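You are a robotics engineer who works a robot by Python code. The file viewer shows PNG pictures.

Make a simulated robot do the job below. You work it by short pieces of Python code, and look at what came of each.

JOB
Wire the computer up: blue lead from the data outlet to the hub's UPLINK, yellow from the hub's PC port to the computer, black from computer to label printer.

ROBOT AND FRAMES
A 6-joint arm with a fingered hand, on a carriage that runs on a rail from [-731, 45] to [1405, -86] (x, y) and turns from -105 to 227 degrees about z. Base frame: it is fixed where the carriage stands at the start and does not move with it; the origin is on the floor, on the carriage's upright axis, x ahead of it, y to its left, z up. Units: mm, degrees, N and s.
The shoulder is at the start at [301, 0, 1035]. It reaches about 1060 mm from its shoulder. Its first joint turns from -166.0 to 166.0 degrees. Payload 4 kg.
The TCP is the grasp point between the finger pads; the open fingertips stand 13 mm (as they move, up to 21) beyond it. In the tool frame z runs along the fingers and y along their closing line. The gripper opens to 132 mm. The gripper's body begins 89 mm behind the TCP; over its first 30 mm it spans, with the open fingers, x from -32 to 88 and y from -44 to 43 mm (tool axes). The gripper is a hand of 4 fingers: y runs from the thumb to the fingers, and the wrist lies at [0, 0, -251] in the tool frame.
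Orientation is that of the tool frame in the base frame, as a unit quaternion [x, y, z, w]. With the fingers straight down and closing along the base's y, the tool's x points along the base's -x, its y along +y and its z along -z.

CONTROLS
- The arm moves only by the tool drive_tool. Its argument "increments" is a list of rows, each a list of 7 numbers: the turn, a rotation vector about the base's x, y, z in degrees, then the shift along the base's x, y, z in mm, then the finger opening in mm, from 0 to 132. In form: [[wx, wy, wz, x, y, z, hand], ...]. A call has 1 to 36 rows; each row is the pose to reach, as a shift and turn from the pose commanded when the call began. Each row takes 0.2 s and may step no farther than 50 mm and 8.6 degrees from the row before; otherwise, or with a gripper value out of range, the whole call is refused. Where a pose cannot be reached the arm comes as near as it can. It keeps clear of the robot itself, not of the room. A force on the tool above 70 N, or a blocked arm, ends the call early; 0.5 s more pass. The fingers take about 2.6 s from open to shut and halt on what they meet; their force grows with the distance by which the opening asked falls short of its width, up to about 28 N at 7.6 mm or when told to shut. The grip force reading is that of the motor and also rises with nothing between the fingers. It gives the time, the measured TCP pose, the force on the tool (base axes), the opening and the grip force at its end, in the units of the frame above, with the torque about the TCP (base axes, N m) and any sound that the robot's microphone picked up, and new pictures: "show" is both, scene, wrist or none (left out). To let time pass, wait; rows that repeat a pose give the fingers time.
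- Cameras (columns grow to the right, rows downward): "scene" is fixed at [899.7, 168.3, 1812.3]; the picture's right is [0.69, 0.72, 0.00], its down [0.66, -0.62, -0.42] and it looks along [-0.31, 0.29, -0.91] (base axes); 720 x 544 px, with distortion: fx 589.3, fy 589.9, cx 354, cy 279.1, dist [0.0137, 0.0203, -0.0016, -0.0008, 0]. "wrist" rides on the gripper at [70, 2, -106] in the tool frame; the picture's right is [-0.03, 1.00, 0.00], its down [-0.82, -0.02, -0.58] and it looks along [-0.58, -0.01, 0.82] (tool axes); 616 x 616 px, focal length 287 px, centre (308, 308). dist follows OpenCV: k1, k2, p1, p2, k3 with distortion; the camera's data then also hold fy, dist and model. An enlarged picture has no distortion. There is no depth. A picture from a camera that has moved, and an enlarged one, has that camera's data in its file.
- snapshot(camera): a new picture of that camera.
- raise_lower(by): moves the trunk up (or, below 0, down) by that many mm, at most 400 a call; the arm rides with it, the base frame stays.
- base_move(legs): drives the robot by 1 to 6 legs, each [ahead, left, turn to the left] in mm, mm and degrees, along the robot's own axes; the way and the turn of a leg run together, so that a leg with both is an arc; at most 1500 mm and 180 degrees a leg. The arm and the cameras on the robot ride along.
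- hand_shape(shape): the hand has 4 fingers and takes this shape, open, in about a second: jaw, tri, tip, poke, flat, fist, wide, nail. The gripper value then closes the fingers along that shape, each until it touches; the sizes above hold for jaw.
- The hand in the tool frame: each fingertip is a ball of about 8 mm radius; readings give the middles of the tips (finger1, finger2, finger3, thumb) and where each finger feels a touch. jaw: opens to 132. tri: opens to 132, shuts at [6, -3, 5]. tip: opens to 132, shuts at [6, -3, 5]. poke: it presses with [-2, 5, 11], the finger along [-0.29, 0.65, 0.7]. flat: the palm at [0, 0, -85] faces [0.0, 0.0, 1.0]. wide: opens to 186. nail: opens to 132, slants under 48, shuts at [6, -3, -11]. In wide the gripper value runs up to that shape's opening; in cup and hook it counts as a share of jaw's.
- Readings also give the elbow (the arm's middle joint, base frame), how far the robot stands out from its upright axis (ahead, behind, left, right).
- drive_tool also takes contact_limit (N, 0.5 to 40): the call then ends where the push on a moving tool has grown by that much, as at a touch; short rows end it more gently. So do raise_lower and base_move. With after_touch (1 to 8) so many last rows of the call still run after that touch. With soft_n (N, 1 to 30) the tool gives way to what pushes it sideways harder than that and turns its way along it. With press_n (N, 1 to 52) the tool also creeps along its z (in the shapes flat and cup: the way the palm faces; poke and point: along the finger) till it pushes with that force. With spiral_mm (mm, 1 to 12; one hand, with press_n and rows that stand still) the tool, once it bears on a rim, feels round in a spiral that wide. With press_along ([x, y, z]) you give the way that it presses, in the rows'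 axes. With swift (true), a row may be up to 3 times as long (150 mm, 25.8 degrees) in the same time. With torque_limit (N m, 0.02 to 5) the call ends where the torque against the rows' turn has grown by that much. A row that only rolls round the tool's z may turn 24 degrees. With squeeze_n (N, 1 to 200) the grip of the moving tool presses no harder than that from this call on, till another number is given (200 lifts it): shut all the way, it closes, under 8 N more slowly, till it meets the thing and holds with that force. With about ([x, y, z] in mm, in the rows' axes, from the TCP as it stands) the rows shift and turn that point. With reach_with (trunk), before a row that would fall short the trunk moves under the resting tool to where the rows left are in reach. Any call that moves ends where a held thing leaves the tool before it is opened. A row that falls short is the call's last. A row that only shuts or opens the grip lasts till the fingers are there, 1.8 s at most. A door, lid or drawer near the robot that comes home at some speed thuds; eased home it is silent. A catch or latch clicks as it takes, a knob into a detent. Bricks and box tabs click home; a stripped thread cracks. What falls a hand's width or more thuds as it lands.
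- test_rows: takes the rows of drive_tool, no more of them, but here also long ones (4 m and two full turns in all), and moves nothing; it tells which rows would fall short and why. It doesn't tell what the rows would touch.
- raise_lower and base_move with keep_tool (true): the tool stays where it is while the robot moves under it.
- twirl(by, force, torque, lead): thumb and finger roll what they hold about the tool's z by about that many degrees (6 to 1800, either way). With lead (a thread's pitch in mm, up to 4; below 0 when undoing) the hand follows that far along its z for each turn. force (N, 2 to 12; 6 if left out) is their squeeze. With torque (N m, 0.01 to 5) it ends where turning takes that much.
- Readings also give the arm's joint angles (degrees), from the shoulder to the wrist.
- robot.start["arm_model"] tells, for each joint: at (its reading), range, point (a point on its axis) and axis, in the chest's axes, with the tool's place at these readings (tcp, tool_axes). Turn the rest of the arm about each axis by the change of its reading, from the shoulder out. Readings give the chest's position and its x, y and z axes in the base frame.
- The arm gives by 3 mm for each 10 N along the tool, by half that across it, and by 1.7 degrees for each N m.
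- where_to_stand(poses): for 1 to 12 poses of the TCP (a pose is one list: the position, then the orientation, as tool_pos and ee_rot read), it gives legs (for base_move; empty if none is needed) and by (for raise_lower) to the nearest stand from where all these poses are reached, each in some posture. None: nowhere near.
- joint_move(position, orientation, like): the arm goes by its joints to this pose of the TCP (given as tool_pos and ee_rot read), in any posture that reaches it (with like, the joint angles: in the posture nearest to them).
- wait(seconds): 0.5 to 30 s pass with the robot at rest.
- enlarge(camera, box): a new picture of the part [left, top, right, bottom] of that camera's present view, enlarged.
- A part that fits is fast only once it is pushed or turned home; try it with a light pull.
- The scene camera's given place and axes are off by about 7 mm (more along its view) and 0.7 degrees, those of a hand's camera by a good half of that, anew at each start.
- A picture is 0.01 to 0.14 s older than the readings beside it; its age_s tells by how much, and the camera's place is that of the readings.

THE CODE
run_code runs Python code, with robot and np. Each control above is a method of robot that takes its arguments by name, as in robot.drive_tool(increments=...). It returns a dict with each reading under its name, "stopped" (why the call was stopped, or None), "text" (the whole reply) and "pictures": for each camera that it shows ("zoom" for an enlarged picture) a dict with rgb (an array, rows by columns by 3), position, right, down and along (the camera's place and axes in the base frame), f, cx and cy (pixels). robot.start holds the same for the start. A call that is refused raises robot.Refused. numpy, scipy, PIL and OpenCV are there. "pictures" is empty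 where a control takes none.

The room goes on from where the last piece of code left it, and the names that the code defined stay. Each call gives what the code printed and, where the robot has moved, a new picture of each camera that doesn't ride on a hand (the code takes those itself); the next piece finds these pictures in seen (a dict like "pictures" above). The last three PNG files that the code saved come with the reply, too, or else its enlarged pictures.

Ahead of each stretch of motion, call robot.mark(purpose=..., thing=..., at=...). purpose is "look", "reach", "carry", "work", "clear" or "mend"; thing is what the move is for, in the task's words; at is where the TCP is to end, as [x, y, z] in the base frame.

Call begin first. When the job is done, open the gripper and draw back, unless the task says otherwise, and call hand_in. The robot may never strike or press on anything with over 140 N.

Request:
begin()

```text
The code runs in /workdir/runs/start0.
time: 0.0
tool_pos: [584.8, 15.5, 1111.0]
ee_rot: [0.0, 1.0, 0.0, -0.001]
wrist_force: [0.1, -0.4, 0.2]
wrist_torque: [0.0, -0.03, -0.02]
finger_gap: 131.8
finger_force: 0.1
shape: jaw
fingertips: [[18.0, 74.4, 4.4], [-18.1, 73.9, 5.0], [-18.1, -74.4, 4.7], [18.3, -73.9, 4.9]]
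joint angles: [-3.0, -16.6, 0.0, 126.6, 0.0, 70.1, -87.0]
elbow: [218.5, -4.5, 1454.8]
trunk travel left (down, up): [-350.0, 278.0]
robot x, y, heading: [-2.5, 0.8, -0.2]
stands out: [1647.0, 966.0, 297.0, 309.0]
chest position: [300.7, -0.3, 1033.8]
chest axes: [[1.0, 0.0, 0.0], [0.0, 1.0, 0.0], [0.0, 0.0, 1.0]]
at 0 s; pictures: scene
```

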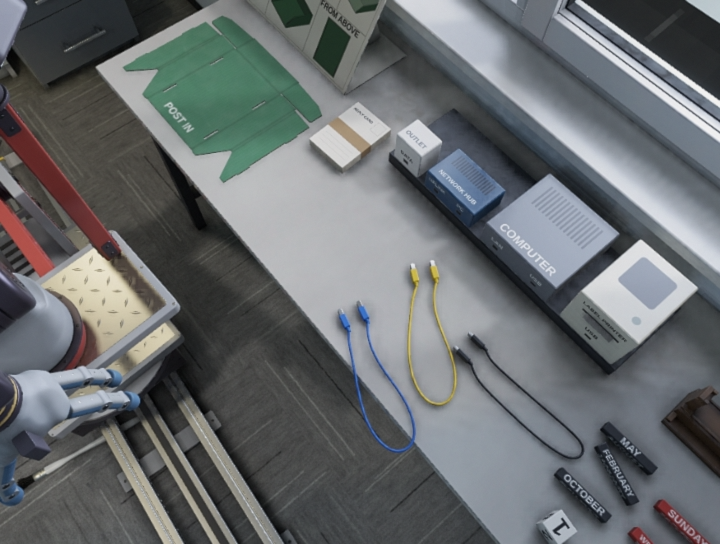

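```python
import json
from PIL import Image
print({k:(v if k not in('pictures',) else list(v.keys())) for k,v in robot.start.items()})
s=robot.start['pictures']['scene']
print({k:v for k,v in s.items() if k!='rgb'})
r=robot.enlarge(camera='scene',box=[380,100,540,260]); Image.fromarray(r['pictures']['zoom']['rgb']).save('a.png'); print({k:v for k,v in r['pictures']['zoom'].items() if k!='rgb'}, r['pictures']['zoom']['rgb'].shape)
r=robot.enlarge(camera='scene',box=[470,200,650,380]); Image.fromarray(r['pictures']['zoom']['rgb']).save('b.png')
r=robot.enlarge(camera='scene',box=[320,240,500,400]); Image.fromarray(r['pictures']['zoom']['rgb']).save('c.png')
```

```text
{'stopped': None, 'text': 'time: 0.0\ntool_pos: [584.8, 15.5, 1111.0]\nee_rot: [0.0, 1.0, 0.0, -0.001]\nwrist_force: [0.1, -0.4, 0.2]\nwrist_torque: [0.0, -0.03, -0.02]\nfinger_gap: 131.8\nfinger_force: 0.1\nshape: jaw\nfingertips: [[18.0, 74.4, 4.4], [-18.1, 73.9, 5.0], [-18.1, -74.4, 4.7], [18.3, -73.9, 4.9]]\njoint angles: [-3.0, -16.6, 0.0, 126.6, 0.0, 70.1, -87.0]\nelbow: [218.5, -4.5, 1454.8]\ntrunk travel left (down, up): [-350.0, 278.0]\nrobot x, y, heading: [-2.5, 0.8, -0.2]\nstands out: [1647.0, 966.0, 297.0, 309.0]\nchest position: [300.7, -0.3, 1033.8]\nchest axes: [[1.0, 0.0, 0.0], [0.0, 1.0, 0.0], [0.0, 0.0, 1.0]]', 'time': 0.0, 'tool_pos': [584.8, 15.5, 1111.0], 'ee_rot': [0.0, 1.0, 0.0, -0.001], 'wrist_force': [0.1, -0.4, 0.2], 'wrist_torque': [0.0, -0.03, -0.02], 'finger_gap': 131.8, 'finger_force': 0.1, 'shape': 'jaw', 'fingertips': [[18.0, 74.4, 4.4], [-18.1, 73.9, 5.0], [-18.1, -74.4, 4.7], [18.3, -73.9, 4.9]], 'joint angles': [-3.0, -16.6, 0.0, 126.6, 0.0, 70.1, -87.0], 'elbow': [218.5, -4.5, 1454.8], 'trunk travel left (down, up)': [-350.0, 278.0], 'robot x, y, heading': [-2.5, 0.8, -0.2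], 'stands out': [1647.0, 966.0, 297.0, 309.0], 'chest position': [300.7, -0.3, 1033.8], 'chest axes': [[1.0, 0.0, 0.0], [0.0, 1.0, 0.0], [0.0, 0.0, 1.0]], 'pictures': ['scene', 'wrist'], 'arm_model': {'at': [-3.02, -16.64, 0.0, 126.57, 0.0, 70.07, -86.99], 'range': [[-164.0, 164.0], [-84.0, 118.0], [0.0, 0.0], [2.0, 147.0], [-164.0, 164.0], [-115.0, 115.0], [-172.0, 172.0]], 'point': [[0.0, 0.0, -162.5], [0.0, 0.0, 0.0], [-36.4, -1.9, 121.9], [-83.0, -4.4, 417.7], [43.6, 2.3, 414.3], [283.7, 14.9, 327.2], [283.7, 14.9, 257.2]], 'axis': [[0.0, 0.0, -1.0], [-0.0526, 0.9986, 0.0], [0.0, 0.0, 0.0], [-0.0526, 0.9986, 0.0], [0.9388, 0.0495, -0.3409], [-0.0526, 0.9986, 0.0], [0.0001, 0.0, -1.0]], 'slides': [False, False, False, False, False, False, False], 'tcp': [283.7, 14.9, 75.8], 'tool_axes': [[-1.0, -0.0001, -0.0001], [-0.0001, 1.0, 0.0], [0.0001, 0.0, -1.0]]}}
{'position': array([ 899.7,  168.3, 1812.3]), 'right': array([0.6887, 0.725 , 0.    ]), 'down': array([ 0.6563, -0.6235, -0.4249]), 'along': array([-0.3081,  0.2926, -0.9052]), 'f': 589.3, 'cx': 354.0, 'cy': 279.1, 'fy': 589.9, 'dist': array([ 0.0137,  0.0203, -0.0016, -0.0008,  0.    ]), 'model': 'radial', 'age_s': 0.031}
{'position': array([ 899.7,  168.3, 1812.3]), 'right': array([0.6887, 0.725 , 0.    ]), 'down': array([ 0.6563, -0.6235, -0.4249]), 'along': array([-0.3081,  0.2926, -0.9052]), 'f': 2019.7, 'cx': -2.9, 'cy': 611.3, 'age_s': 0.031} (546, 720, 3)
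at 0 s; pictures: a.png, b.png, c.png
```

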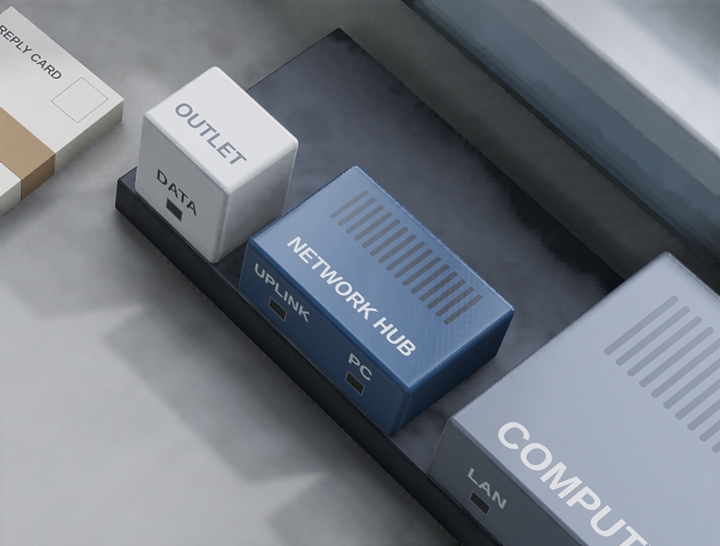

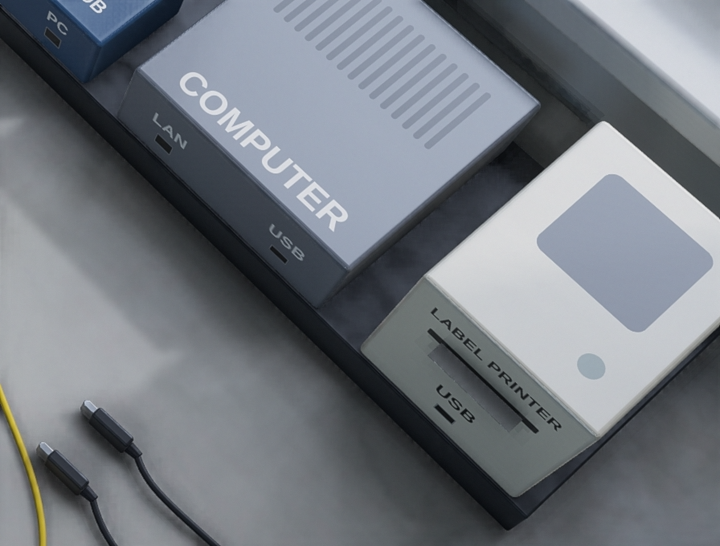

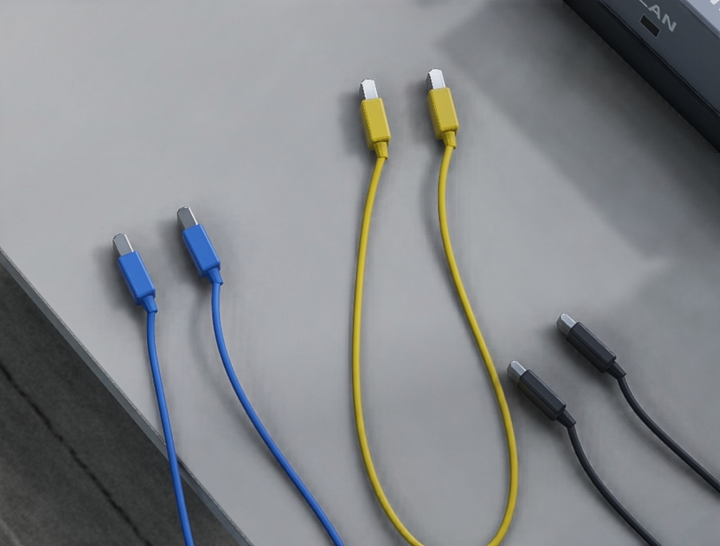

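```python
def zoom(box,name,cam='scene'):
    r=robot.enlarge(camera=cam,box=box); p=r['pictures']['zoom']; Image.fromarray(p['rgb']).save(name); return p
z1=zoom([320,290,400,350],'a.png')
z2=zoom([385,250,465,310],'b.png')
w=robot.start['pictures']['wrist']; Image.fromarray(w['rgb']).save('c.png')
print({k:v for k,v in w.items() if k!='rgb'})
for z in (z1,z2): print({k:v for k,v in z.items() if k!='rgb'},z['rgb'].shape)
```

```text
{'position': array([ 515.2,   16.8, 1216.4]), 'right': array([ 2.700e-02,  9.997e-01, -7.000e-04]), 'down': array([ 0.8162, -0.0216,  0.5773]), 'along': array([ 0.5771, -0.0161, -0.8165]), 'f': 287.2, 'cx': 308.0, 'cy': 308.0, 'age_s': 0.045}
{'position': array([ 899.7,  168.3, 1812.3]), 'right': array([0.6887, 0.725 , 0.    ]), 'down': array([ 0.6563, -0.6235, -0.4249]), 'along': array([-0.3081,  0.2926, -0.9052]), 'f': 5300.7, 'cx': 305.7, 'cy': -94.6, 'age_s': 0.031} (546, 720, 3)
{'position': array([ 899.7,  168.3, 1812.3]), 'right': array([0.6887, 0.725 , 0.    ]), 'down': array([ 0.6563, -0.6235, -0.4249]), 'along': array([-0.3081,  0.2926, -0.9052]), 'f': 5306.1, 'cx': -279.5, 'cy': 265.0, 'age_s': 0.031} (546, 720, 3)
at 0 s; pictures: a.png, b.png, c.png
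```

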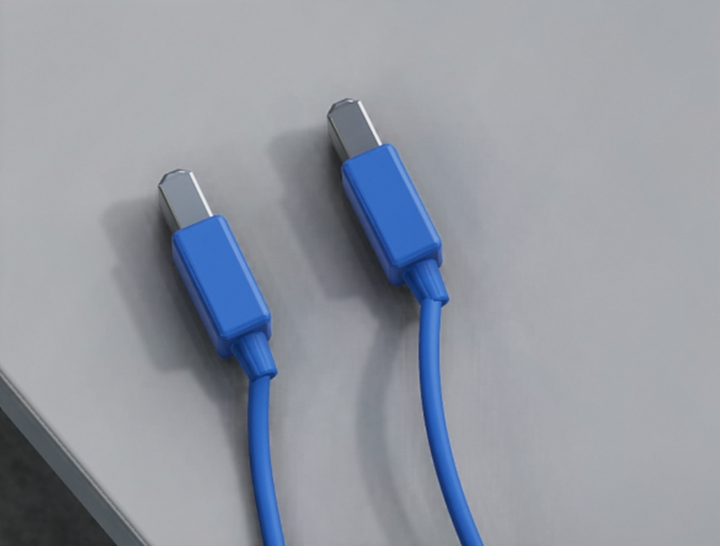

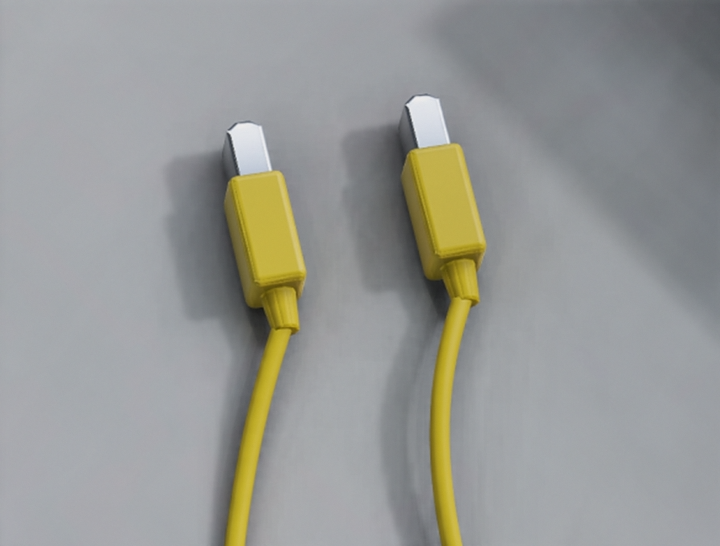

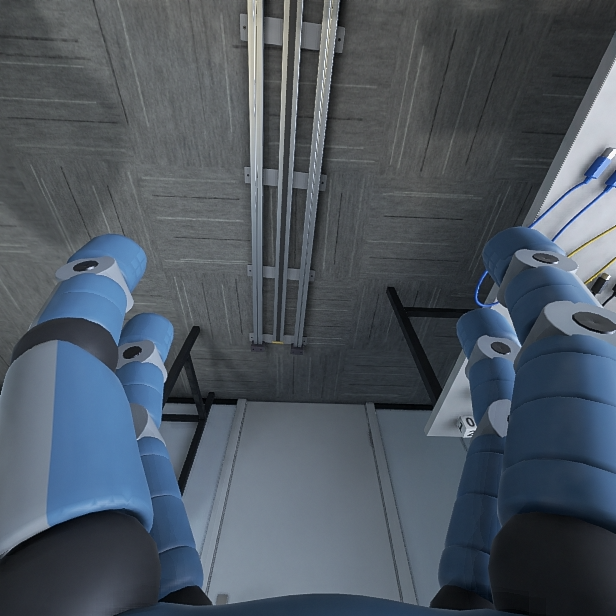

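```python
z3=zoom([435,320,515,380],'a.png')
zw=zoom([540,120,616,220],'b.png','wrist')
z4=zoom([385,125,475,225],'c.png')
for z in (z3,zw,z4): print({k:v for k,v in z.items() if k!='rgb'},z['rgb'].shape)
```

```text
{'position': array([ 899.7,  168.3, 1812.3]), 'right': array([0.6887, 0.725 , 0.    ]), 'down': array([ 0.6563, -0.6235, -0.4249]), 'along': array([-0.3081,  0.2926, -0.9052]), 'f': 5311.5, 'cx': -730.5, 'cy': -365.5, 'age_s': 0.031} (546, 720, 3)
{'position': array([ 515.2,   16.8, 1216.4]), 'right': array([ 2.700e-02,  9.997e-01, -7.000e-04]), 'down': array([ 0.8162, -0.0216,  0.5773]), 'along': array([ 0.5771, -0.0161, -0.8165]), 'f': 1769.3, 'cx': -1281.3, 'cy': 1158.1, 'age_s': 0.045} (616, 616, 3)
{'position': array([ 899.7,  168.3, 1812.3]), 'right': array([0.6887, 0.725 , 0.    ]), 'down': array([ 0.6563, -0.6235, -0.4249]), 'along': array([-0.3081,  0.2926, -0.9052]), 'f': 3230.8, 'cx': -56.4, 'cy': 842.0, 'age_s': 0.031} (546, 720, 3)
at 0 s; pictures: a.png, b.png, c.png
```

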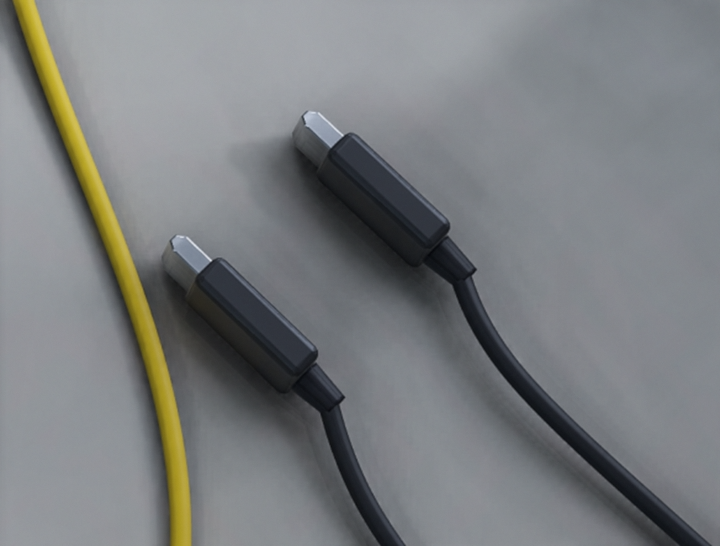

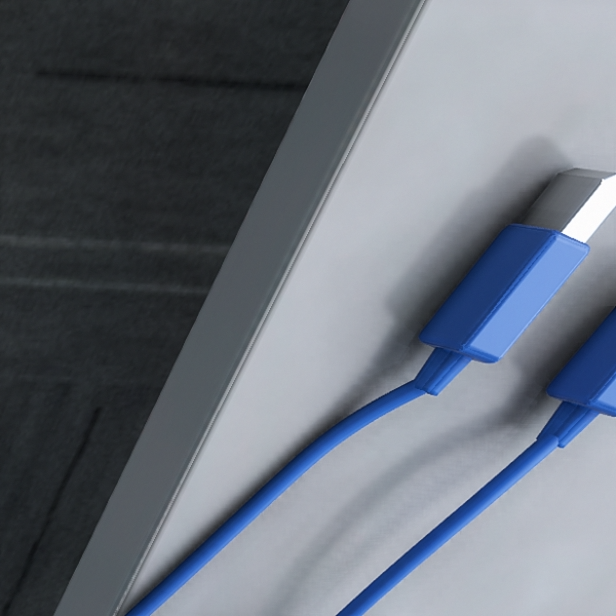

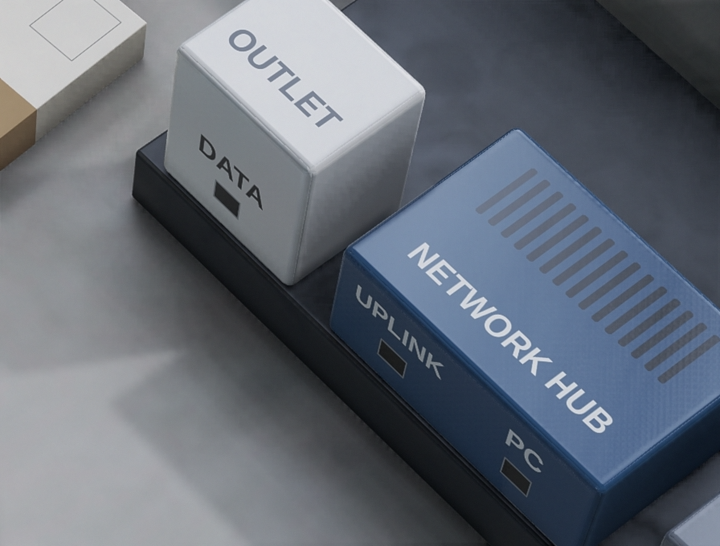

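```python
import cv2
from scipy.spatial.transform import Rotation as Rot
np.set_printoptions(precision=1,suppress=True,linewidth=150)
def ray(p,u,v):
    if 'dist' in p and p['dist'] is not None:
        K=np.array([[p['f'],0,p['cx']],[0,p.get('fy',p['f']),p['cy']],[0,0,1]])
        x,y=cv2.undistortPoints(np.array([[[u,v]]],float),K,np.array(p['dist'])).ravel()
    else: x,y=(u-p['cx'])/p['f'],(v-p['cy'])/p['f']
    d=np.array(p['along'])+x*np.array(p['right'])+y*np.array(p['down'])
    return np.array(p['position'],float),d/np.linalg.norm(d)
def atz(p,u,v,z):
    o,d=ray(p,u,v); return o+d*(z-o[2])/d[2]
def tri(*obs):
    A=np.zeros((3,3));b=np.zeros(3);rs=[]
    for p,u,v in obs:
        o,d=ray(p,u,v);M=np.eye(3)-np.outer(d,d);A+=M;b+=M@o;rs.append((o,M))
    X=np.linalg.solve(A,b)
    return X,[round(float(np.linalg.norm(M@(X-o))),1) for o,M in rs]
def proj(p,X):
    d=np.array(X,float)-p['position'];z=d@p['along'];x=d@p['right']/z;y=d@p['down']/z
    if 'dist' in p:
        k1,k2,p1,p2,k3=p['dist'];r2=x*x+y*y;k=1+k1*r2+k2*r2*r2
        x,y=x*k+2*p1*x*y+p2*(r2+2*x*x),y*k+p1*(r2+2*y*y)+2*p2*x*y
    return np.array([p['cx']+p['f']*x,p['cy']+p.get('fy',p['f'])*y])
for nm,a,b in [('top rear left',(223,340),(468,346)),('top rear right',(270,320),(499,358)),('top front left',(174,233),(558,234)),('top front right',(222,214),(589,246)),('boot end',(263,375),(427,388)),('bot rear left',(220,357),(420,340))]:
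    print(nm,tri((z1,*a),(zw,*b)))
```

```text
top rear left (array([608. , 421.8, 772. ]), [1.9, 1.9])
top rear right (array([611.1, 432.3, 770.1]), [2.1, 2.1])
top front left (array([584.3, 430.2, 772. ]), [2.8, 2.8])
top front right (array([587.3, 441.1, 769.3]), [2.9, 2.9])
boot end (array([618.1, 423.7, 765.4]), [2.6, 2.6])
bot rear left (array([608.1, 420.8, 760.8]), [2.9, 2.9])
at 0 s; pictures: none, as the robot has not moved
```

```python
zp1=zoom([395,145,445,185],'a.png')
zp2=zoom([425,180,475,220],'b.png')
zp3=zoom([480,225,550,295],'c.png')
for z in (zp1,zp2,zp3): print({k:v for k,v in z.items() if k in('f','cx','cy')},z['rgb'].shape)
```

```text
{'f': 8070.4, 'cx': -543.5, 'cy': 1831.5} (546, 720, 3)
{'f': 8070.4, 'cx': -953.9, 'cy': 1353.6} (546, 720, 3)
{'f': 4603.6, 'cx': -896.8, 'cy': 421.3} (546, 720, 3)
at 0 s; pictures: a.png, b.png, c.png
```

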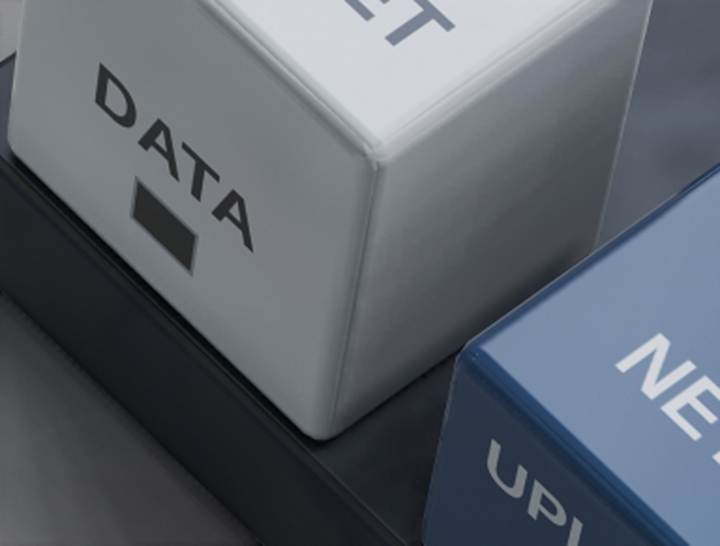

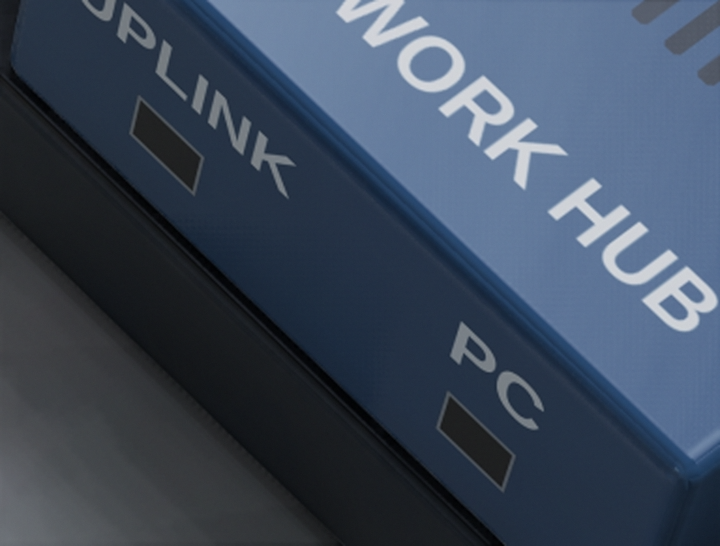

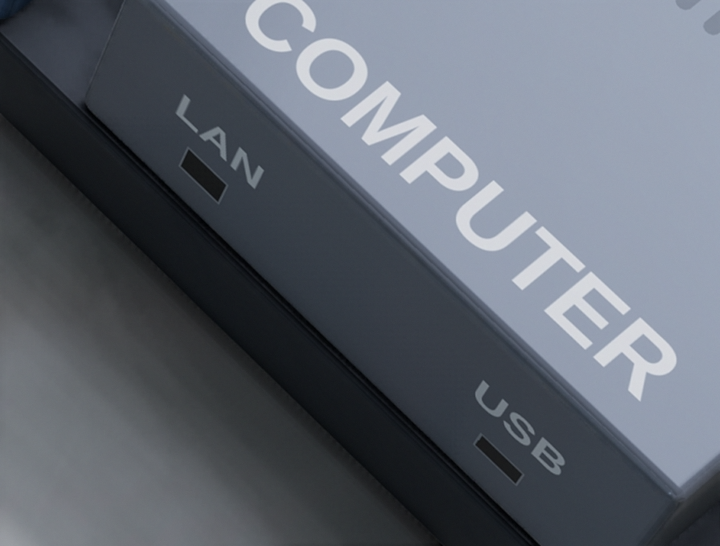

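```python
zp4=zoom([555,305,635,380],'a.png')
zp5=zoom([380,135,430,175],'b.png')
zp6=zoom([330,330,600,470],'c.png')
for z in (zp4,zp5,zp6): print({k:v for k,v in z.items() if k in('f','cx','cy')},z['rgb'].shape)
```

```text
{'f': 4300.7, 'cx': -1395.3, 'cy': -189.4} (546, 720, 3)
{'f': 8087.1, 'cx': -339.8, 'cy': 1971.5} (546, 720, 3)
{'f': 1574.2, 'cx': 63.9, 'cy': -49.5} (546, 720, 3)
at 0 s; pictures: a.png, b.png, c.png
```

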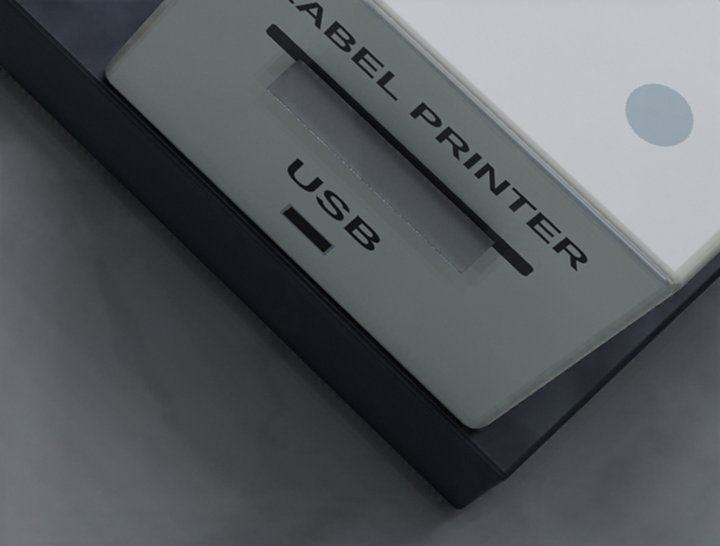

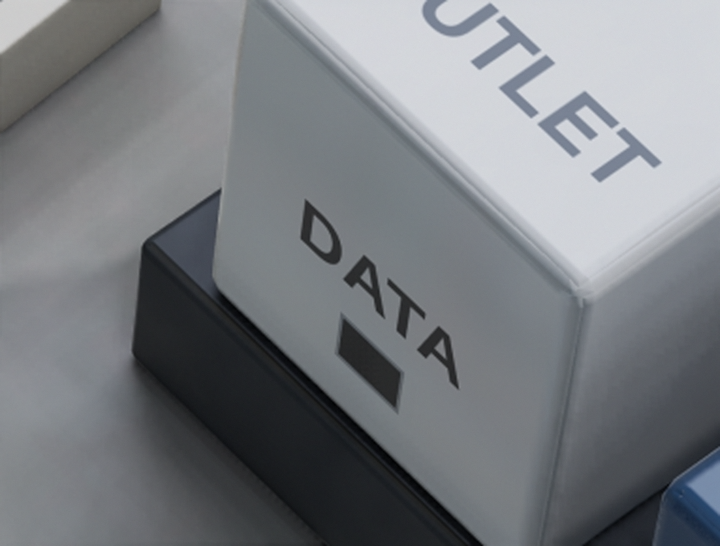

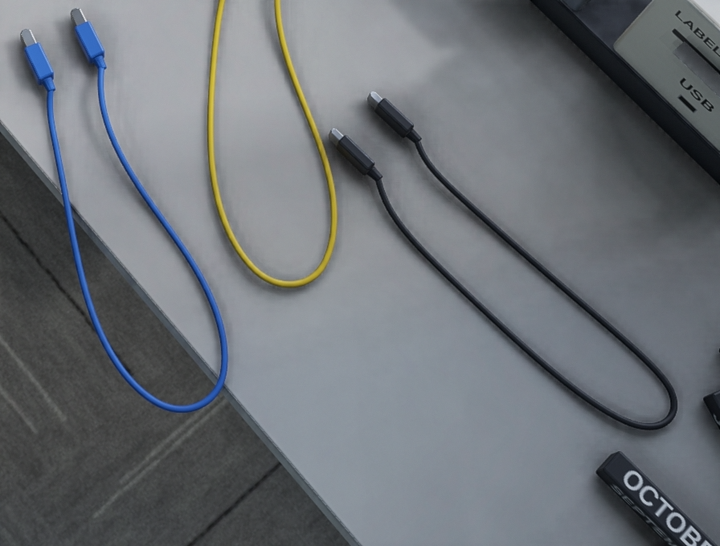

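```python
ZT=757
A=atz(zp5,133,356,ZT);B=atz(zp4,459,509,ZT)
print(A,B,np.linalg.norm(B-A),np.degrees(np.arctan2(*(B-A)[[1,0]])))
ex=(B-A)/np.linalg.norm(B-A); ny=np.array([-ex[1],ex[0],0])
def onplane(p,u,v,off=0):
    o,d=ray(p,u,v);t=((A+off*ny-o)@ny)/(d@ny);return o+t*d
print('plinth top',onplane(zp5,142,245),onplane(zp4,503,477))
ports={'DATA':(zp1,[(136,177),(199,236),(193,276),(130,215)]),'UPLINK':(zp2,[(139,96),(203,158),(195,195),(130,133)]),'PC':(zp2,[(448,392),(515,456),(503,491),(437,428)]),'LAN':(zp3,[(187,146),(228,185),(220,205),(179,166)]),'USB':(zp3,[(479,433),(524,475),(517,486),(473,444)]),'PUSB':(zp4,[(288,203),(334,245),(325,255),(280,212)])}
for k,(p,c) in ports.items():
    P=np.array([onplane(p,*q,3) for q in c]);print(k,P.mean(0),'w',np.linalg.norm(P[1]-P[0]).round(1),'h',(P[0]-P[3])[2].round(1),(P[1]-P[2])[2].round(1))
print('outlet top',onplane(zp1,375,155,3),'hub top',onplane(zp1,465,347,3),'comp top',onplane(zp3,678,495,3),'printer top',onplane(zp4,675,285,3))
pl={'b1':(z1,[(174,233),(222,214),(270,320),(223,340)],771),'b2':(z1,[(343,163),(393,143),(443,249),(396,268)],771),
'y1':(z2,[(230,177),(282,171),(306,276),(254,283)],771),'y2':(z2,[(408,150),(461,143),(486,248),(434,256)],771),
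'k1':(z3,[(196,281),(220,257),(319,352),(296,376)],773),'k2':(z3,[(328,155),(352,132),(451,224),(427,248)],773)}
for k,(p,c,z) in pl.items():
    P=np.array([atz(p,*q,z) for q in c]);d=(P[0]+P[1]-P[2]-P[3])/2
    print(k,P.mean(0),'len',np.linalg.norm(d).round(1),'w',np.linalg.norm(P[0]-P[1]).round(1),'dir',np.degrees(np.arctan2(d[1],d[0])).round(1))
for q in [(95,66),(230,281),(503,544),(390,0)]: print('table',atz(s,*q,ZT))
for q in [(52,90),(70,220),(100,340),(180,410),(225,370),(180,245),(105,110)]: print('blue',atz(zp6,*q,ZT))
for q in [(212,130),(240,250),(290,285),(333,220),(310,120)]: print('yel',atz(zp6,*q,ZT))
for q in [(400,220),(520,335),(650,427),(675,400),(560,285),(440,180)]: print('blk',atz(zp6,*q,ZT))
```

```text
[386.5 759.5 757. ] [1003.1  714.2  757. ] 618.2392026917613 -4.199997436353965
plinth top [386.3 759.5 785.4] [1002.9  714.2  785. ]
DATA [434.5 759.  802.9] w 14.4 h 9.8 10.2
UPLINK [526.9 752.2 802.5] w 14.0 h 10.0 9.7
PC [593.1 747.3 802.4] w 14.1 h 10.0 10.0
LAN [695.3 739.8 801.9] w 14.2 h 10.1 10.1
USB [795.2 732.5 801.4] w 14.6 h 6.0 6.3
PUSB [929.9 722.6 801.3] w 14.6 h 6.1 6.8
outlet top [473.3 756.1 860.7] hub top [496.2 754.4 838.7] comp top [834.1 729.6 847.6] printer top [991.7 718.  898.6]
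b1 [595.6 432.8 771. ] len 26.1 w 11.0 dir 159.9
b2 [608.9 470.1 771. ] len 26.3 w 11.6 dir 160.5
y1 [620.6 597.6 771. ] len 25.8 w 11.5 dir 145.6
y2 [642.9 630.7 771. ] len 25.9 w 11.8 dir 145.5
k1 [796.  544.5 773. ] len 27.5 w 7.4 dir 179.3
k2 [796.5 584.5 773. ] len 27.4 w 7.4 dir 179.3
table [-281.4  448.3  757. ]
table [375.1 329.1 757. ]
table [1053.5  357.2  757. ]
table [  39.9 1110.7  757. ]
blue [614.1 427.8 757. ]
blue [691.4 371.9 757. ]
blue [764.  330.2 757. ]
blue [832.3 336.5 757. ]
blue [834.7 376.2 757. ]
blue [755.5 414.2 757. ]
blue [650.8 444.7 757. ]
yel [713.3 488.9 757. ]
yel [786.  441.3 757. ]
yel [825.8 448.4 757. ]
yel [815.5 502.6 757. ]
yel [755.7 544.3 757. ]
blk [847.1 535.9 757. ]
blk [953.8 534.8 757. ]
blk [1049.7  549.9  757. ]
blk [1050.5  575.4  757. ]
blk [951.  580.2 757. ]
blk [847.5 577.4 757. ]
at 0 s; pictures: none, as the robot has not moved
```

```python
zr=zoom([0,180,280,544],'a.png')
ang=np.degrees(np.arctan2(ny[1],ny[0]))
def Rtool(yaw,pitch=0,roll=0):
    # yaw: direction of tool -x (plug forward); pitch>0 leans the hand back; roll about forward
    R0=Rot.from_quat([0,1,0,0])
    return Rot.from_euler('z',yaw,degrees=True)*Rot.from_euler('x',roll,degrees=True)*Rot.from_euler('y',-pitch,degrees=True)*R0
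print(Rtool(ang).as_matrix().round(2))
poses=[list(p)+list(Rtool(y).as_quat()) for p,y in [((612,427,770),160),((625,465,770),160),((635,587,770),145),((814,544,770),179),((434,725,807),ang),((930,690,807),ang),((930,650,870),ang)]]
print(robot.where_to_stand(poses=poses)['text'])
```

```text
[[-0.1 -1.   0. ]
 [-1.   0.1  0. ]
 [-0.   0.  -1. ]]
legs: [[373.6, -22.8, 0.0], [0.0, 0.0, 30.0]]
by: 100.0
at 0 s; pictures: scene, a.png
```

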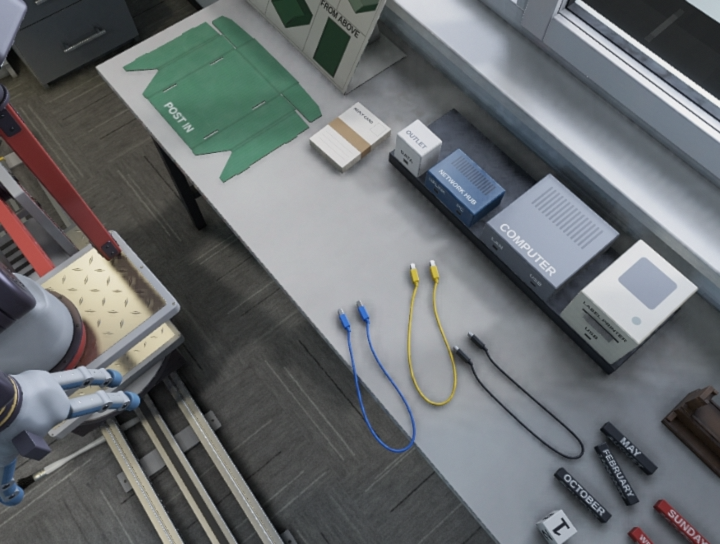

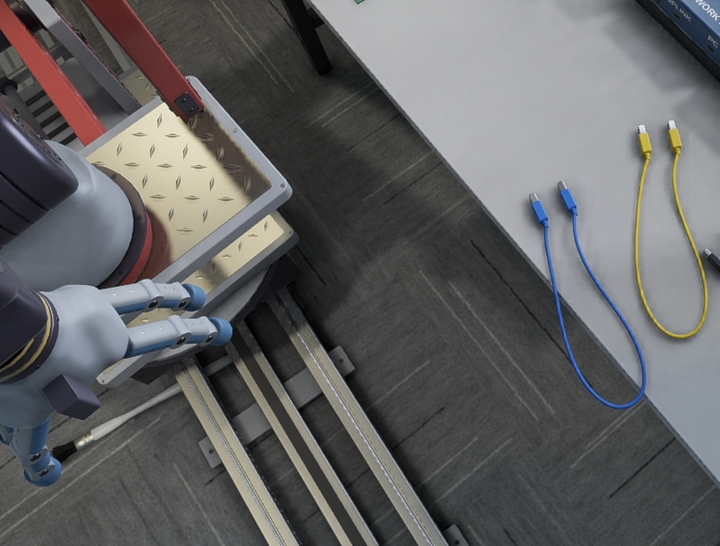

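```python
robot.mark(purpose='reach',thing='blue lead',at=[885,195,1111])
r=robot.base_move(legs=[[340,-21,0],[0,0,20]])
print(r['text'])
r=robot.hand_shape(shape='nail')
print(r['text'])
W=[]
def snap(name=None):
    q=robot.snapshot(camera='wrist');p=q['pictures']['wrist']
    if name: Image.fromarray(p['rgb']).save(name)
    return p,q
p,q=snap('a.png');print(q.keys())
```

```text
time: 3.4
tool_pos: [878.4, 195.1, 1111.3]
ee_rot: [-0.176, 0.984, 0.0, 0.0]
wrist_force: [0.1, -1.2, -0.1]
wrist_torque: [0.02, 0.01, -0.02]
finger_gap: 131.8
finger_force: 0.1
shape: jaw
fingertips: [[18.0, 74.4, 4.4], [-18.1, 73.9, 5.0], [-18.1, -74.4, 4.7], [18.3, -73.9, 4.9]]
joint angles: [-3.0, -16.6, 0.0, 126.6, 0.0, 70.1, -87.0]
elbow: [541.9, 51.6, 1454.4]
trunk travel left (down, up): [-350.0, 278.0]
robot x, y, heading: [337.8, -21.0, 20.0]
stands out: [1222.0, 1220.0, 685.0, 714.0]
chest position: [617.4, 83.1, 1035.5]
chest axes: [[0.9387, 0.3447, 0.0], [-0.3447, 0.9387, 0.0], [0.0, 0.0, 1.0]]
time: 4.3
tool_pos: [878.3, 195.3, 1111.3]
ee_rot: [-0.176, 0.984, 0.0, 0.0]
wrist_force: [0.2, 0.3, -0.4]
wrist_torque: [0.0, 0.02, 0.02]
finger_gap: 131.8
finger_force: 0.0
shape: nail
fingertips: [[18.0, 74.4, 4.4], [-18.1, 73.9, 5.0], [-18.1, -74.4, 4.7], [18.3, -73.9, 4.9]]
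joint angles: [-3.0, -16.6, 0.0, 126.6, 0.0, 70.1, -87.0]
elbow: [541.9, 51.6, 1454.4]
trunk travel left (down, up): [-350.0, 278.0]
robot x, y, heading: [337.8, -21.1, 20.0]
stands out: [1221.0, 1219.0, 686.0, 714.0]
chest position: [617.4, 83.2, 1035.5]
chest axes: [[0.9386, 0.3451, 0.0], [-0.3451, 0.9386, 0.0], [0.0, 0.0, 1.0]]
dict_keys(['stopped', 'text', 'taken', 'pictures'])
at 4 s; pictures: scene, a.png
```

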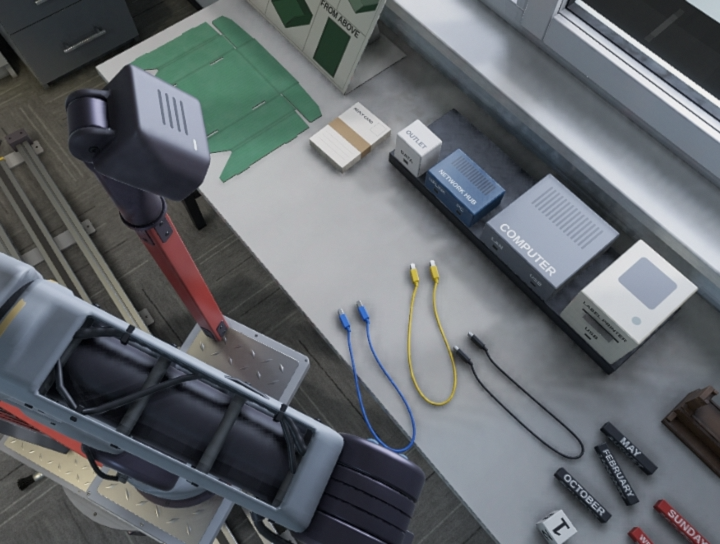

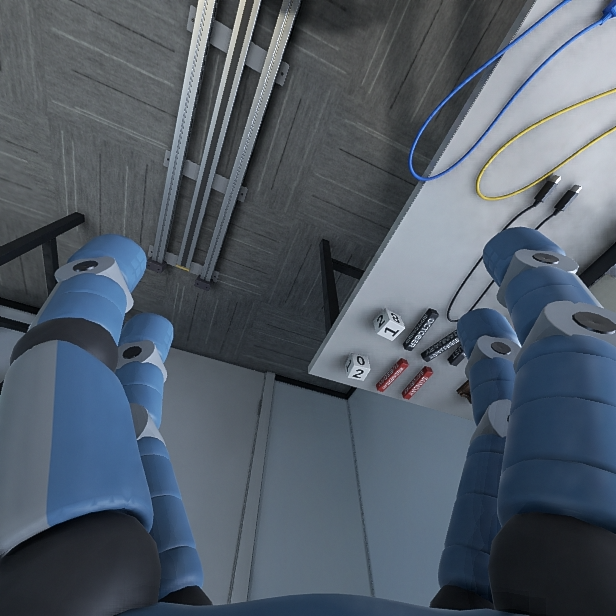

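```python
from scipy.spatial.transform import Slerp
from scipy.interpolate import CubicSpline, PchipInterpolator
class S: pass
st=S(); st.p=np.array(r['tool_pos']); st.R=Rot.from_quat(r['ee_rot']); st.g=132.; st.r=r
def brief(r):
    print('stop:',r['stopped'],'| pos',r['tool_pos'],'rot',r['ee_rot'],'F',r['wrist_force'],'T',r['wrist_torque'],'gap',r['finger_gap'],'ff',r['finger_force'])
    print('   tips',r['fingertips'],'j',r['joint angles'])
    known=('time','tool_pos','ee_rot','wrist_force','wrist_torque','finger_gap','finger_force','shape','fingertips','joint angles','elbow','trunk travel','robot x','stands out','chest')
    for l in r['text'].split('\n'):
        if not l.startswith(known): print('   ',l)
def mkrows(wps,v=30,w=6.5,ease=True,n=None):
    # wps: list of (pos,Rot,grip); smooth path through them from the commanded pose
    P=np.array([st.p]+[np.array(a[0],float) for a in wps]);Rs=Rot.concatenate([st.R]+[a[1] for a in wps]);G=np.array([st.g]+[a[2] for a in wps],float)
    d=[max(np.linalg.norm(P[i+1]-P[i])/v,np.degrees((Rs[i+1]*Rs[i].inv()).magnitude())/w,abs(G[i+1]-G[i])/10,1e-3) for i in range(len(wps))]
    T=np.r_[0,np.cumsum(d)]
    N=n or max(1,int(np.ceil(T[-1]*(1.25 if ease else 1))))
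    u=np.arange(1,N+1)/N
    if ease: u=0.5*u+0.5*(3*u*u-2*u**3)
    t=np.clip(u*T[-1],0,T[-1])
    Pt=PchipInterpolator(T,P)(t);Rt=Slerp(T,Rs)(t);Gt=np.interp(t,T,G)
    return [list((Rt[i]*st.R.inv()).as_rotvec(degrees=True))+list(Pt[i]-st.p)+[float(Gt[i])] for i in range(N)]
def drive(rows,quiet=False,**kw):
    rows=[[float(x) for x in a] for a in rows]
    r=robot.drive_tool(increments=rows,**kw);st.r=r
    st.g=rows[-1][6]
    if r['stopped'] or any(k in kw for k in('press_n','soft_n','about')):
        st.p=np.array(r['tool_pos']);st.R=Rot.from_quat(r['ee_rot'])
    else:
        st.p=st.p+np.array(rows[-1][3:6]);st.R=Rot.from_rotvec(rows[-1][:3],degrees=True)*st.R
    if not quiet: brief(r)
    return r
def go(wps,v=30,w=6.5,ease=True,n=None,**kw): return drive(mkrows(wps,v,w,ease,n),**kw)
def snap(name=None):
    p=robot.snapshot(camera='wrist')['pictures']['wrist'];p['tp']=np.array(st.r['tool_pos']);p['tR']=Rot.from_quat(st.r['ee_rot']);W.append(p)
    if name: Image.fromarray(p['rgb']).save(name)
    return p
p['tp']=st.p.copy();p['tR']=st.R;W.append(p)
wp=[((800,350,1030),Rtool(68),95),((680,430,920),Rtool(115),60)]
rows=mkrows(wp);print(len(rows))
print(robot.test_rows(increments=[[float(x) for x in a] for a in mkrows(wp+[((612,432,800),Rtool(160),50)])])['text'])
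```

```text
19
would fall short: row 27 (row 27: the arm would meet the robot's body; short by 8.0 mm and 3.0 degrees; the last pose is in reach with the trunk moved by 50.0 mm; with reach_with the robot looks for a place from which the rows are in reach)
fingertips at the last pose, as now bent (base frame): [[604.0, 356.0, 794.0], [570.0, 369.0, 794.0], [621.0, 508.0, 794.0], [655.0, 495.0, 794.0]]
at 4 s; pictures: scene
```

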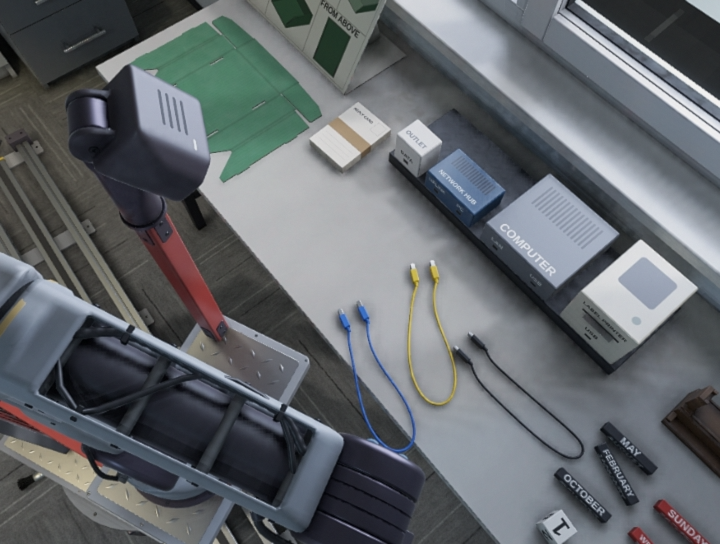

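```python
for z in (700,780,860): print(z,atz(s,309,361,z),atz(s,200,308,z),atz(s,285,405,z))
poses=[list(p)+list(Rtool(y).as_quat()) for p,y in [((605,410,762),160),((625,465,762),160),((635,587,762),145),((434,725,795),ang),((930,690,795),ang),((930,650,870),ang)]]
print(robot.where_to_stand(poses=poses)['text'])
def test(wps,**k): print(robot.test_rows(increments=[[float(x) for x in a] for a in mkrows(wps,**k)])['text'].split('\nfingertips')[0])
test(wp+[((605,410,755),Rtool(160),50)],v=45,w=8)
test(wp+[((612,440,755),Rtool(160),50)],v=45,w=8)
test(wp+[((625,470,755),Rtool(160),50)],v=45,w=8)
```

```text
700 [588.8 342.1 700. ] [352.4 255.8 700. ] [622.  251.7 700. ]
780 [611.1 329.6 780. ] [391.8 249.5 780. ] [642.  245.7 780. ]
860 [633.5 317.1 860. ] [431.2 243.2 860. ] [662.  239.7 860. ]
legs: [[71.1, -31.5, 0.0], [0.0, 0.0, 15.0]]
by: 100.0
would fall short: row 20, 21, 22 (row 20: the arm would meet the robot's body; short by 10.0 mm and 2.0 degrees; the last pose is in reach with the trunk moved by 50.0 mm; with reach_with the robot looks for a place from which the rows are in reach)
would fall short: row 20, 21, 22 (row 20: the arm would meet the robot's body; short by 11.0 mm and 3.0 degrees; the last pose is in reach with the trunk moved by 50.0 mm; with reach_with the robot looks for a place from which the rows are in reach)
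would fall short: row 20, 21, 22 (row 20: the arm would meet the robot's body; short by 7.0 mm and 2.0 degrees; another posture of the arm reaches the last pose; with reach_with the robot looks for a place from which the rows are in reach)
at 4 s; pictures: scene
```

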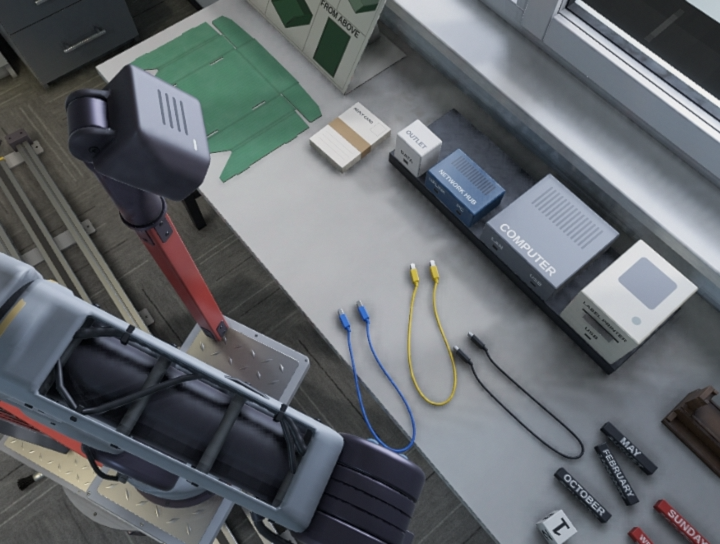

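```python
for z in (1200,1300,1400): print(z,atz(s,160,130,z),atz(s,210,165,z),atz(s,195,97,z))
for tgt,y in [((434,725,800),ang),((527,720,800),ang),((635,587,762),145),((660,430,762),160),((612,432,850),160),((612,432,762),130)]:
    print(tgt,y);test([wp[0],(tgt,Rtool(y),50)],v=45,w=8)
allp=[((605,410,762),160),((625,465,762),160),((635,587,762),145),((434,725,795),ang),((434,680,860),ang),((930,690,795),ang),((930,650,870),ang),((814,544,762),179)]
for sub in (allp,allp[:5]):
    print(robot.where_to_stand(poses=[list(p)+list(Rtool(y).as_quat()) for p,y in sub])['text'])
```

```text
1200 [ 363.8  330.7 1200. ] [ 451.7  343.9 1200. ] [ 350.7  397.  1200. ]
1300 [ 451.3  304.2 1300. ] [ 524.8  315.2 1300. ] [ 440.4  359.7 1300. ]
1400 [ 538.8  277.7 1400. ] [ 598.   286.6 1400. ] [ 530.   322.3 1400. ]
(434, 725, 800) 85.80000256364603
would fall short: row 17, 18, 19, 20, 21, 22, 23, 24 (row 17: the arm would meet the robot's body; short by 21.0 mm and 1.0 degrees; another posture of the arm reaches the last pose; with reach_with the robot looks for a place from which the rows are in reach)
(527, 720, 800) 85.80000256364603
would fall short: row 17, 18, 19, 20, 21, 22 (row 17: the arm would meet the robot's body; short by 33.0 mm and 1.0 degrees; another posture of the arm reaches the last pose; with reach_with the robot looks for a place from which the rows are in reach)
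(635, 587, 762) 145
every row is in reach
(660, 430, 762) 160
every row is in reach
(612, 432, 850) 160
every row is in reach
(612, 432, 762) 130
would fall short: row 17, 18 (row 17: the arm would meet the robot's body; short by 6.0 mm and 1.0 degrees; the last pose is in reach with the trunk moved by 50.0 mm; with reach_with the robot looks for a place from which the rows are in reach)
legs: [[71.1, -31.5, 0.0], [0.0, 0.0, 15.0]]
by: 100.0
legs: [[0.0, 0.0, 15.0]]
by: 100.0
at 4 s; pictures: scene
```

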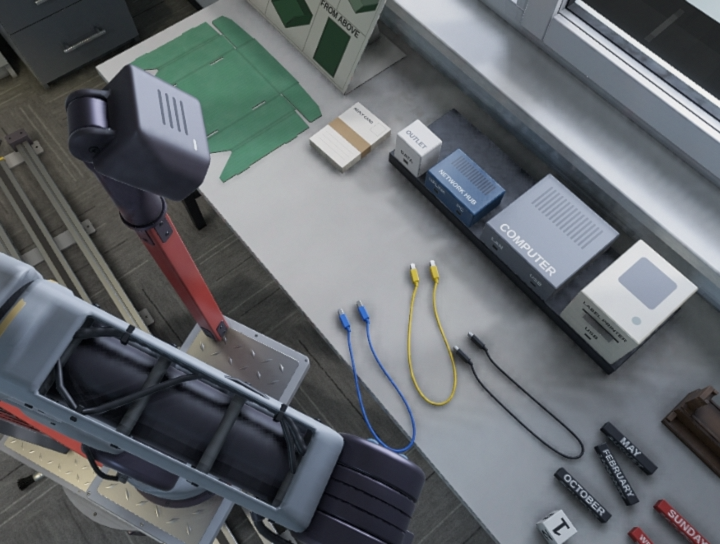

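```python
def torob(P,x,y,h): return Rot.from_euler('z',-h,degrees=True).apply(P-np.array([x,y,0]))
for nm,a,b in [('front corner',(178,305),(309,361)),('mast foot',(112,250),(218,333))]:
    for z in (500,600,700,750,800,850,900):
        print(nm,z,torob(atz(s,*a,z),-2.5,.8,-.2),torob(atz(s,*b,z),337.8,-21,20))
zz=zoom([60,40,340,544],'a.png')
```

```text
front corner 500 [213.2 238.  500. ] [318.2 303.9 500. ]
front corner 600 [265.6 232.8 600. ] [339.1 279.6 600. ]
front corner 700 [318.1 227.7 700. ] [360.  255.4 700. ]
front corner 750 [344.3 225.1 750. ] [370.5 243.3 750. ]
front corner 800 [370.5 222.6 800. ] [380.9 231.1 800. ]
front corner 850 [396.8 220.  850. ] [391.4 219.  850. ]
front corner 900 [423.  217.4 900. ] [401.9 206.9 900. ]
mast foot 500 [-21.2 206.8 500. ] [ 93.8 268.6 500. ]
mast foot 600 [ 49.1 204.1 600. ] [131.9 247.1 600. ]
mast foot 700 [119.4 201.3 700. ] [169.9 225.5 700. ]
mast foot 750 [154.6 199.9 750. ] [188.9 214.7 750. ]
mast foot 800 [189.7 198.6 800. ] [207.9 204.  800. ]
mast foot 850 [224.9 197.2 850. ] [226.9 193.2 850. ]
mast foot 900 [260.1 195.8 900. ] [245.9 182.4 900. ]
at 4 s; pictures: a.png
```

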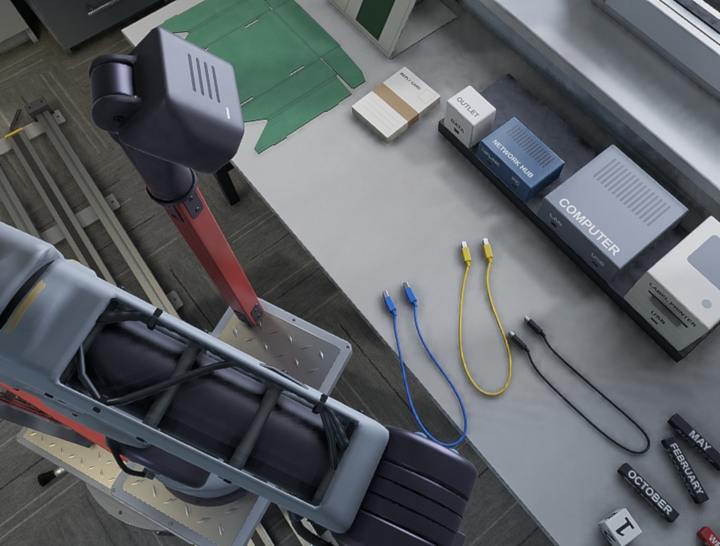

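```python
robot.mark(purpose='reach',thing='blue lead',at=[804,327,1111])
r=robot.raise_lower(by=100,keep_tool=True);brief(r)
r=robot.base_move(legs=[[0,0,15]]);brief(r);print(r['chest position'],r['robot x, y, heading'])
st.p=np.array(r['tool_pos']); st.R=Rot.from_quat(r['ee_rot']); st.r=r
p=snap('a.png')
w0=((720,440,950),Rtool(95),80)
for tgt,y in [((434,730,795),ang),((434,680,860),ang),((605,410,760),160),((625,470,760),160)]:
    print(tgt,y);test([w0,(tgt,Rtool(y),50)],v=45,w=8)
```

```text
stop: None | pos [878.3, 195.3, 1111.0] rot [-0.176, 0.984, 0.0, 0.0] F [0.5, -0.1, -0.1] T [-0.03, 0.01, 0.01] gap 131.8 ff 0.1
   tips [[18.0, 74.4, 4.4], [-18.1, 73.9, 5.0], [-18.1, -74.4, 4.7], [18.3, -73.9, 4.9]] j [-2.7, -5.3, 0.0, 132.7, 0.0, 52.6, -87.3]
stop: None | pos [806.2, 328.0, 1110.4] rot [-0.3, 0.954, 0.0, 0.0] F [0.6, -0.3, -0.6] T [-0.01, 0.04, -0.01] gap 131.8 ff 0.0
   tips [[18.0, 74.4, 4.4], [-18.1, 73.9, 5.0], [-18.1, -74.4, 4.7], [18.3, -73.9, 4.9]] j [-2.7, -5.3, 0.0, 132.7, 0.0, 52.6, -87.3]
[549.2, 129.5, 1132.7] [332.5, -18.8, 34.8]
(434, 730, 795) 85.80000256364603
every row is in reach
(434, 680, 860) 85.80000256364603
every row is in reach
(605, 410, 760) 160
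every row is in reach
(625, 470, 760) 160
every row is in reach
at 8 s; pictures: scene, a.png
```

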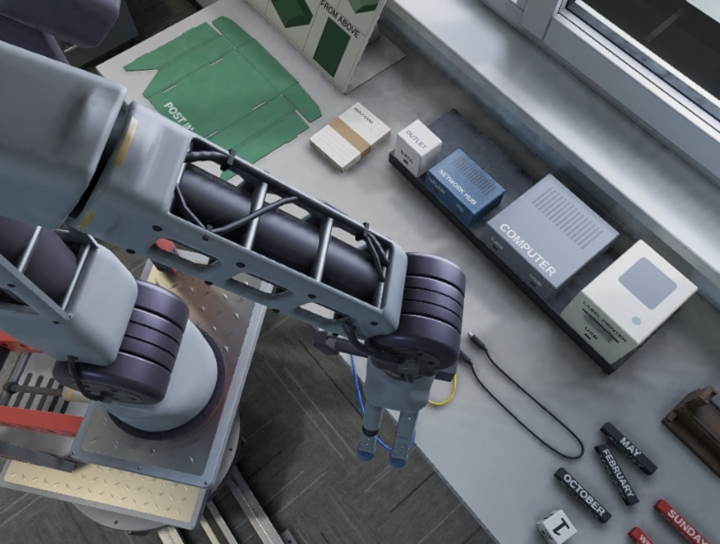

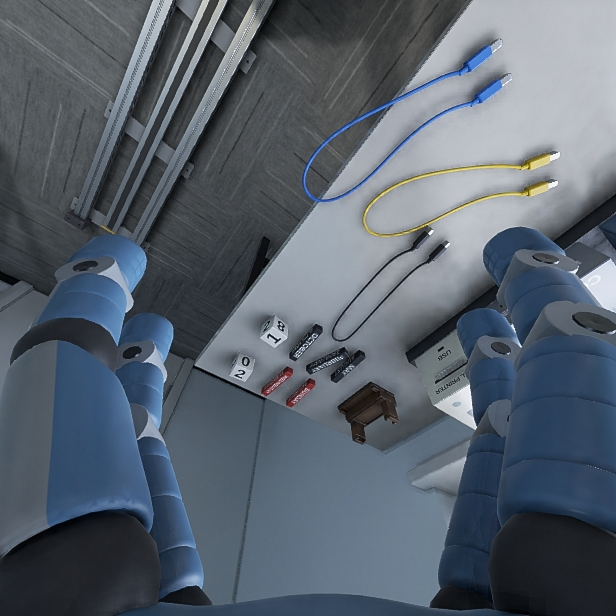

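```python
def wz(box,name=None):
    p=robot.enlarge(camera='wrist',box=[int(x) for x in box])['pictures']['zoom'];p['tp']=np.array(st.r['tool_pos']);p['tR']=Rot.from_quat(st.r['ee_rot'])
    if name: Image.fromarray(p['rgb']).save(name)
    return p
A1=wz([440,25,530,115],'a.png');A2=wz([490,130,580,220]);A3=wz([390,205,470,285])
robot.mark(purpose='reach',thing='blue lead, first plug',at=[680,440,900])
r=go([((680,440,900),Rtool(110),40)])
p=snap('b.png')
```

```text
stop: None | pos [680.4, 439.6, 900.6] rot [0.819, -0.574, 0.001, 0.002] F [0.3, 0.7, 0.0] T [-0.02, 0.01, 0.04] gap 41.4 ff 0.0
   tips [[18.5, 27.5, -10.7], [-18.4, 28.2, -11.1], [-17.9, -27.8, -10.7], [18.5, -29.5, -10.9]] j [-32.4, 23.4, 0.0, 142.2, -0.5, 14.7, -132.2]
    joints allow a turn about the tool's z of: [300.0, -40.0]
at 11 s; pictures: scene, a.png, b.png
```

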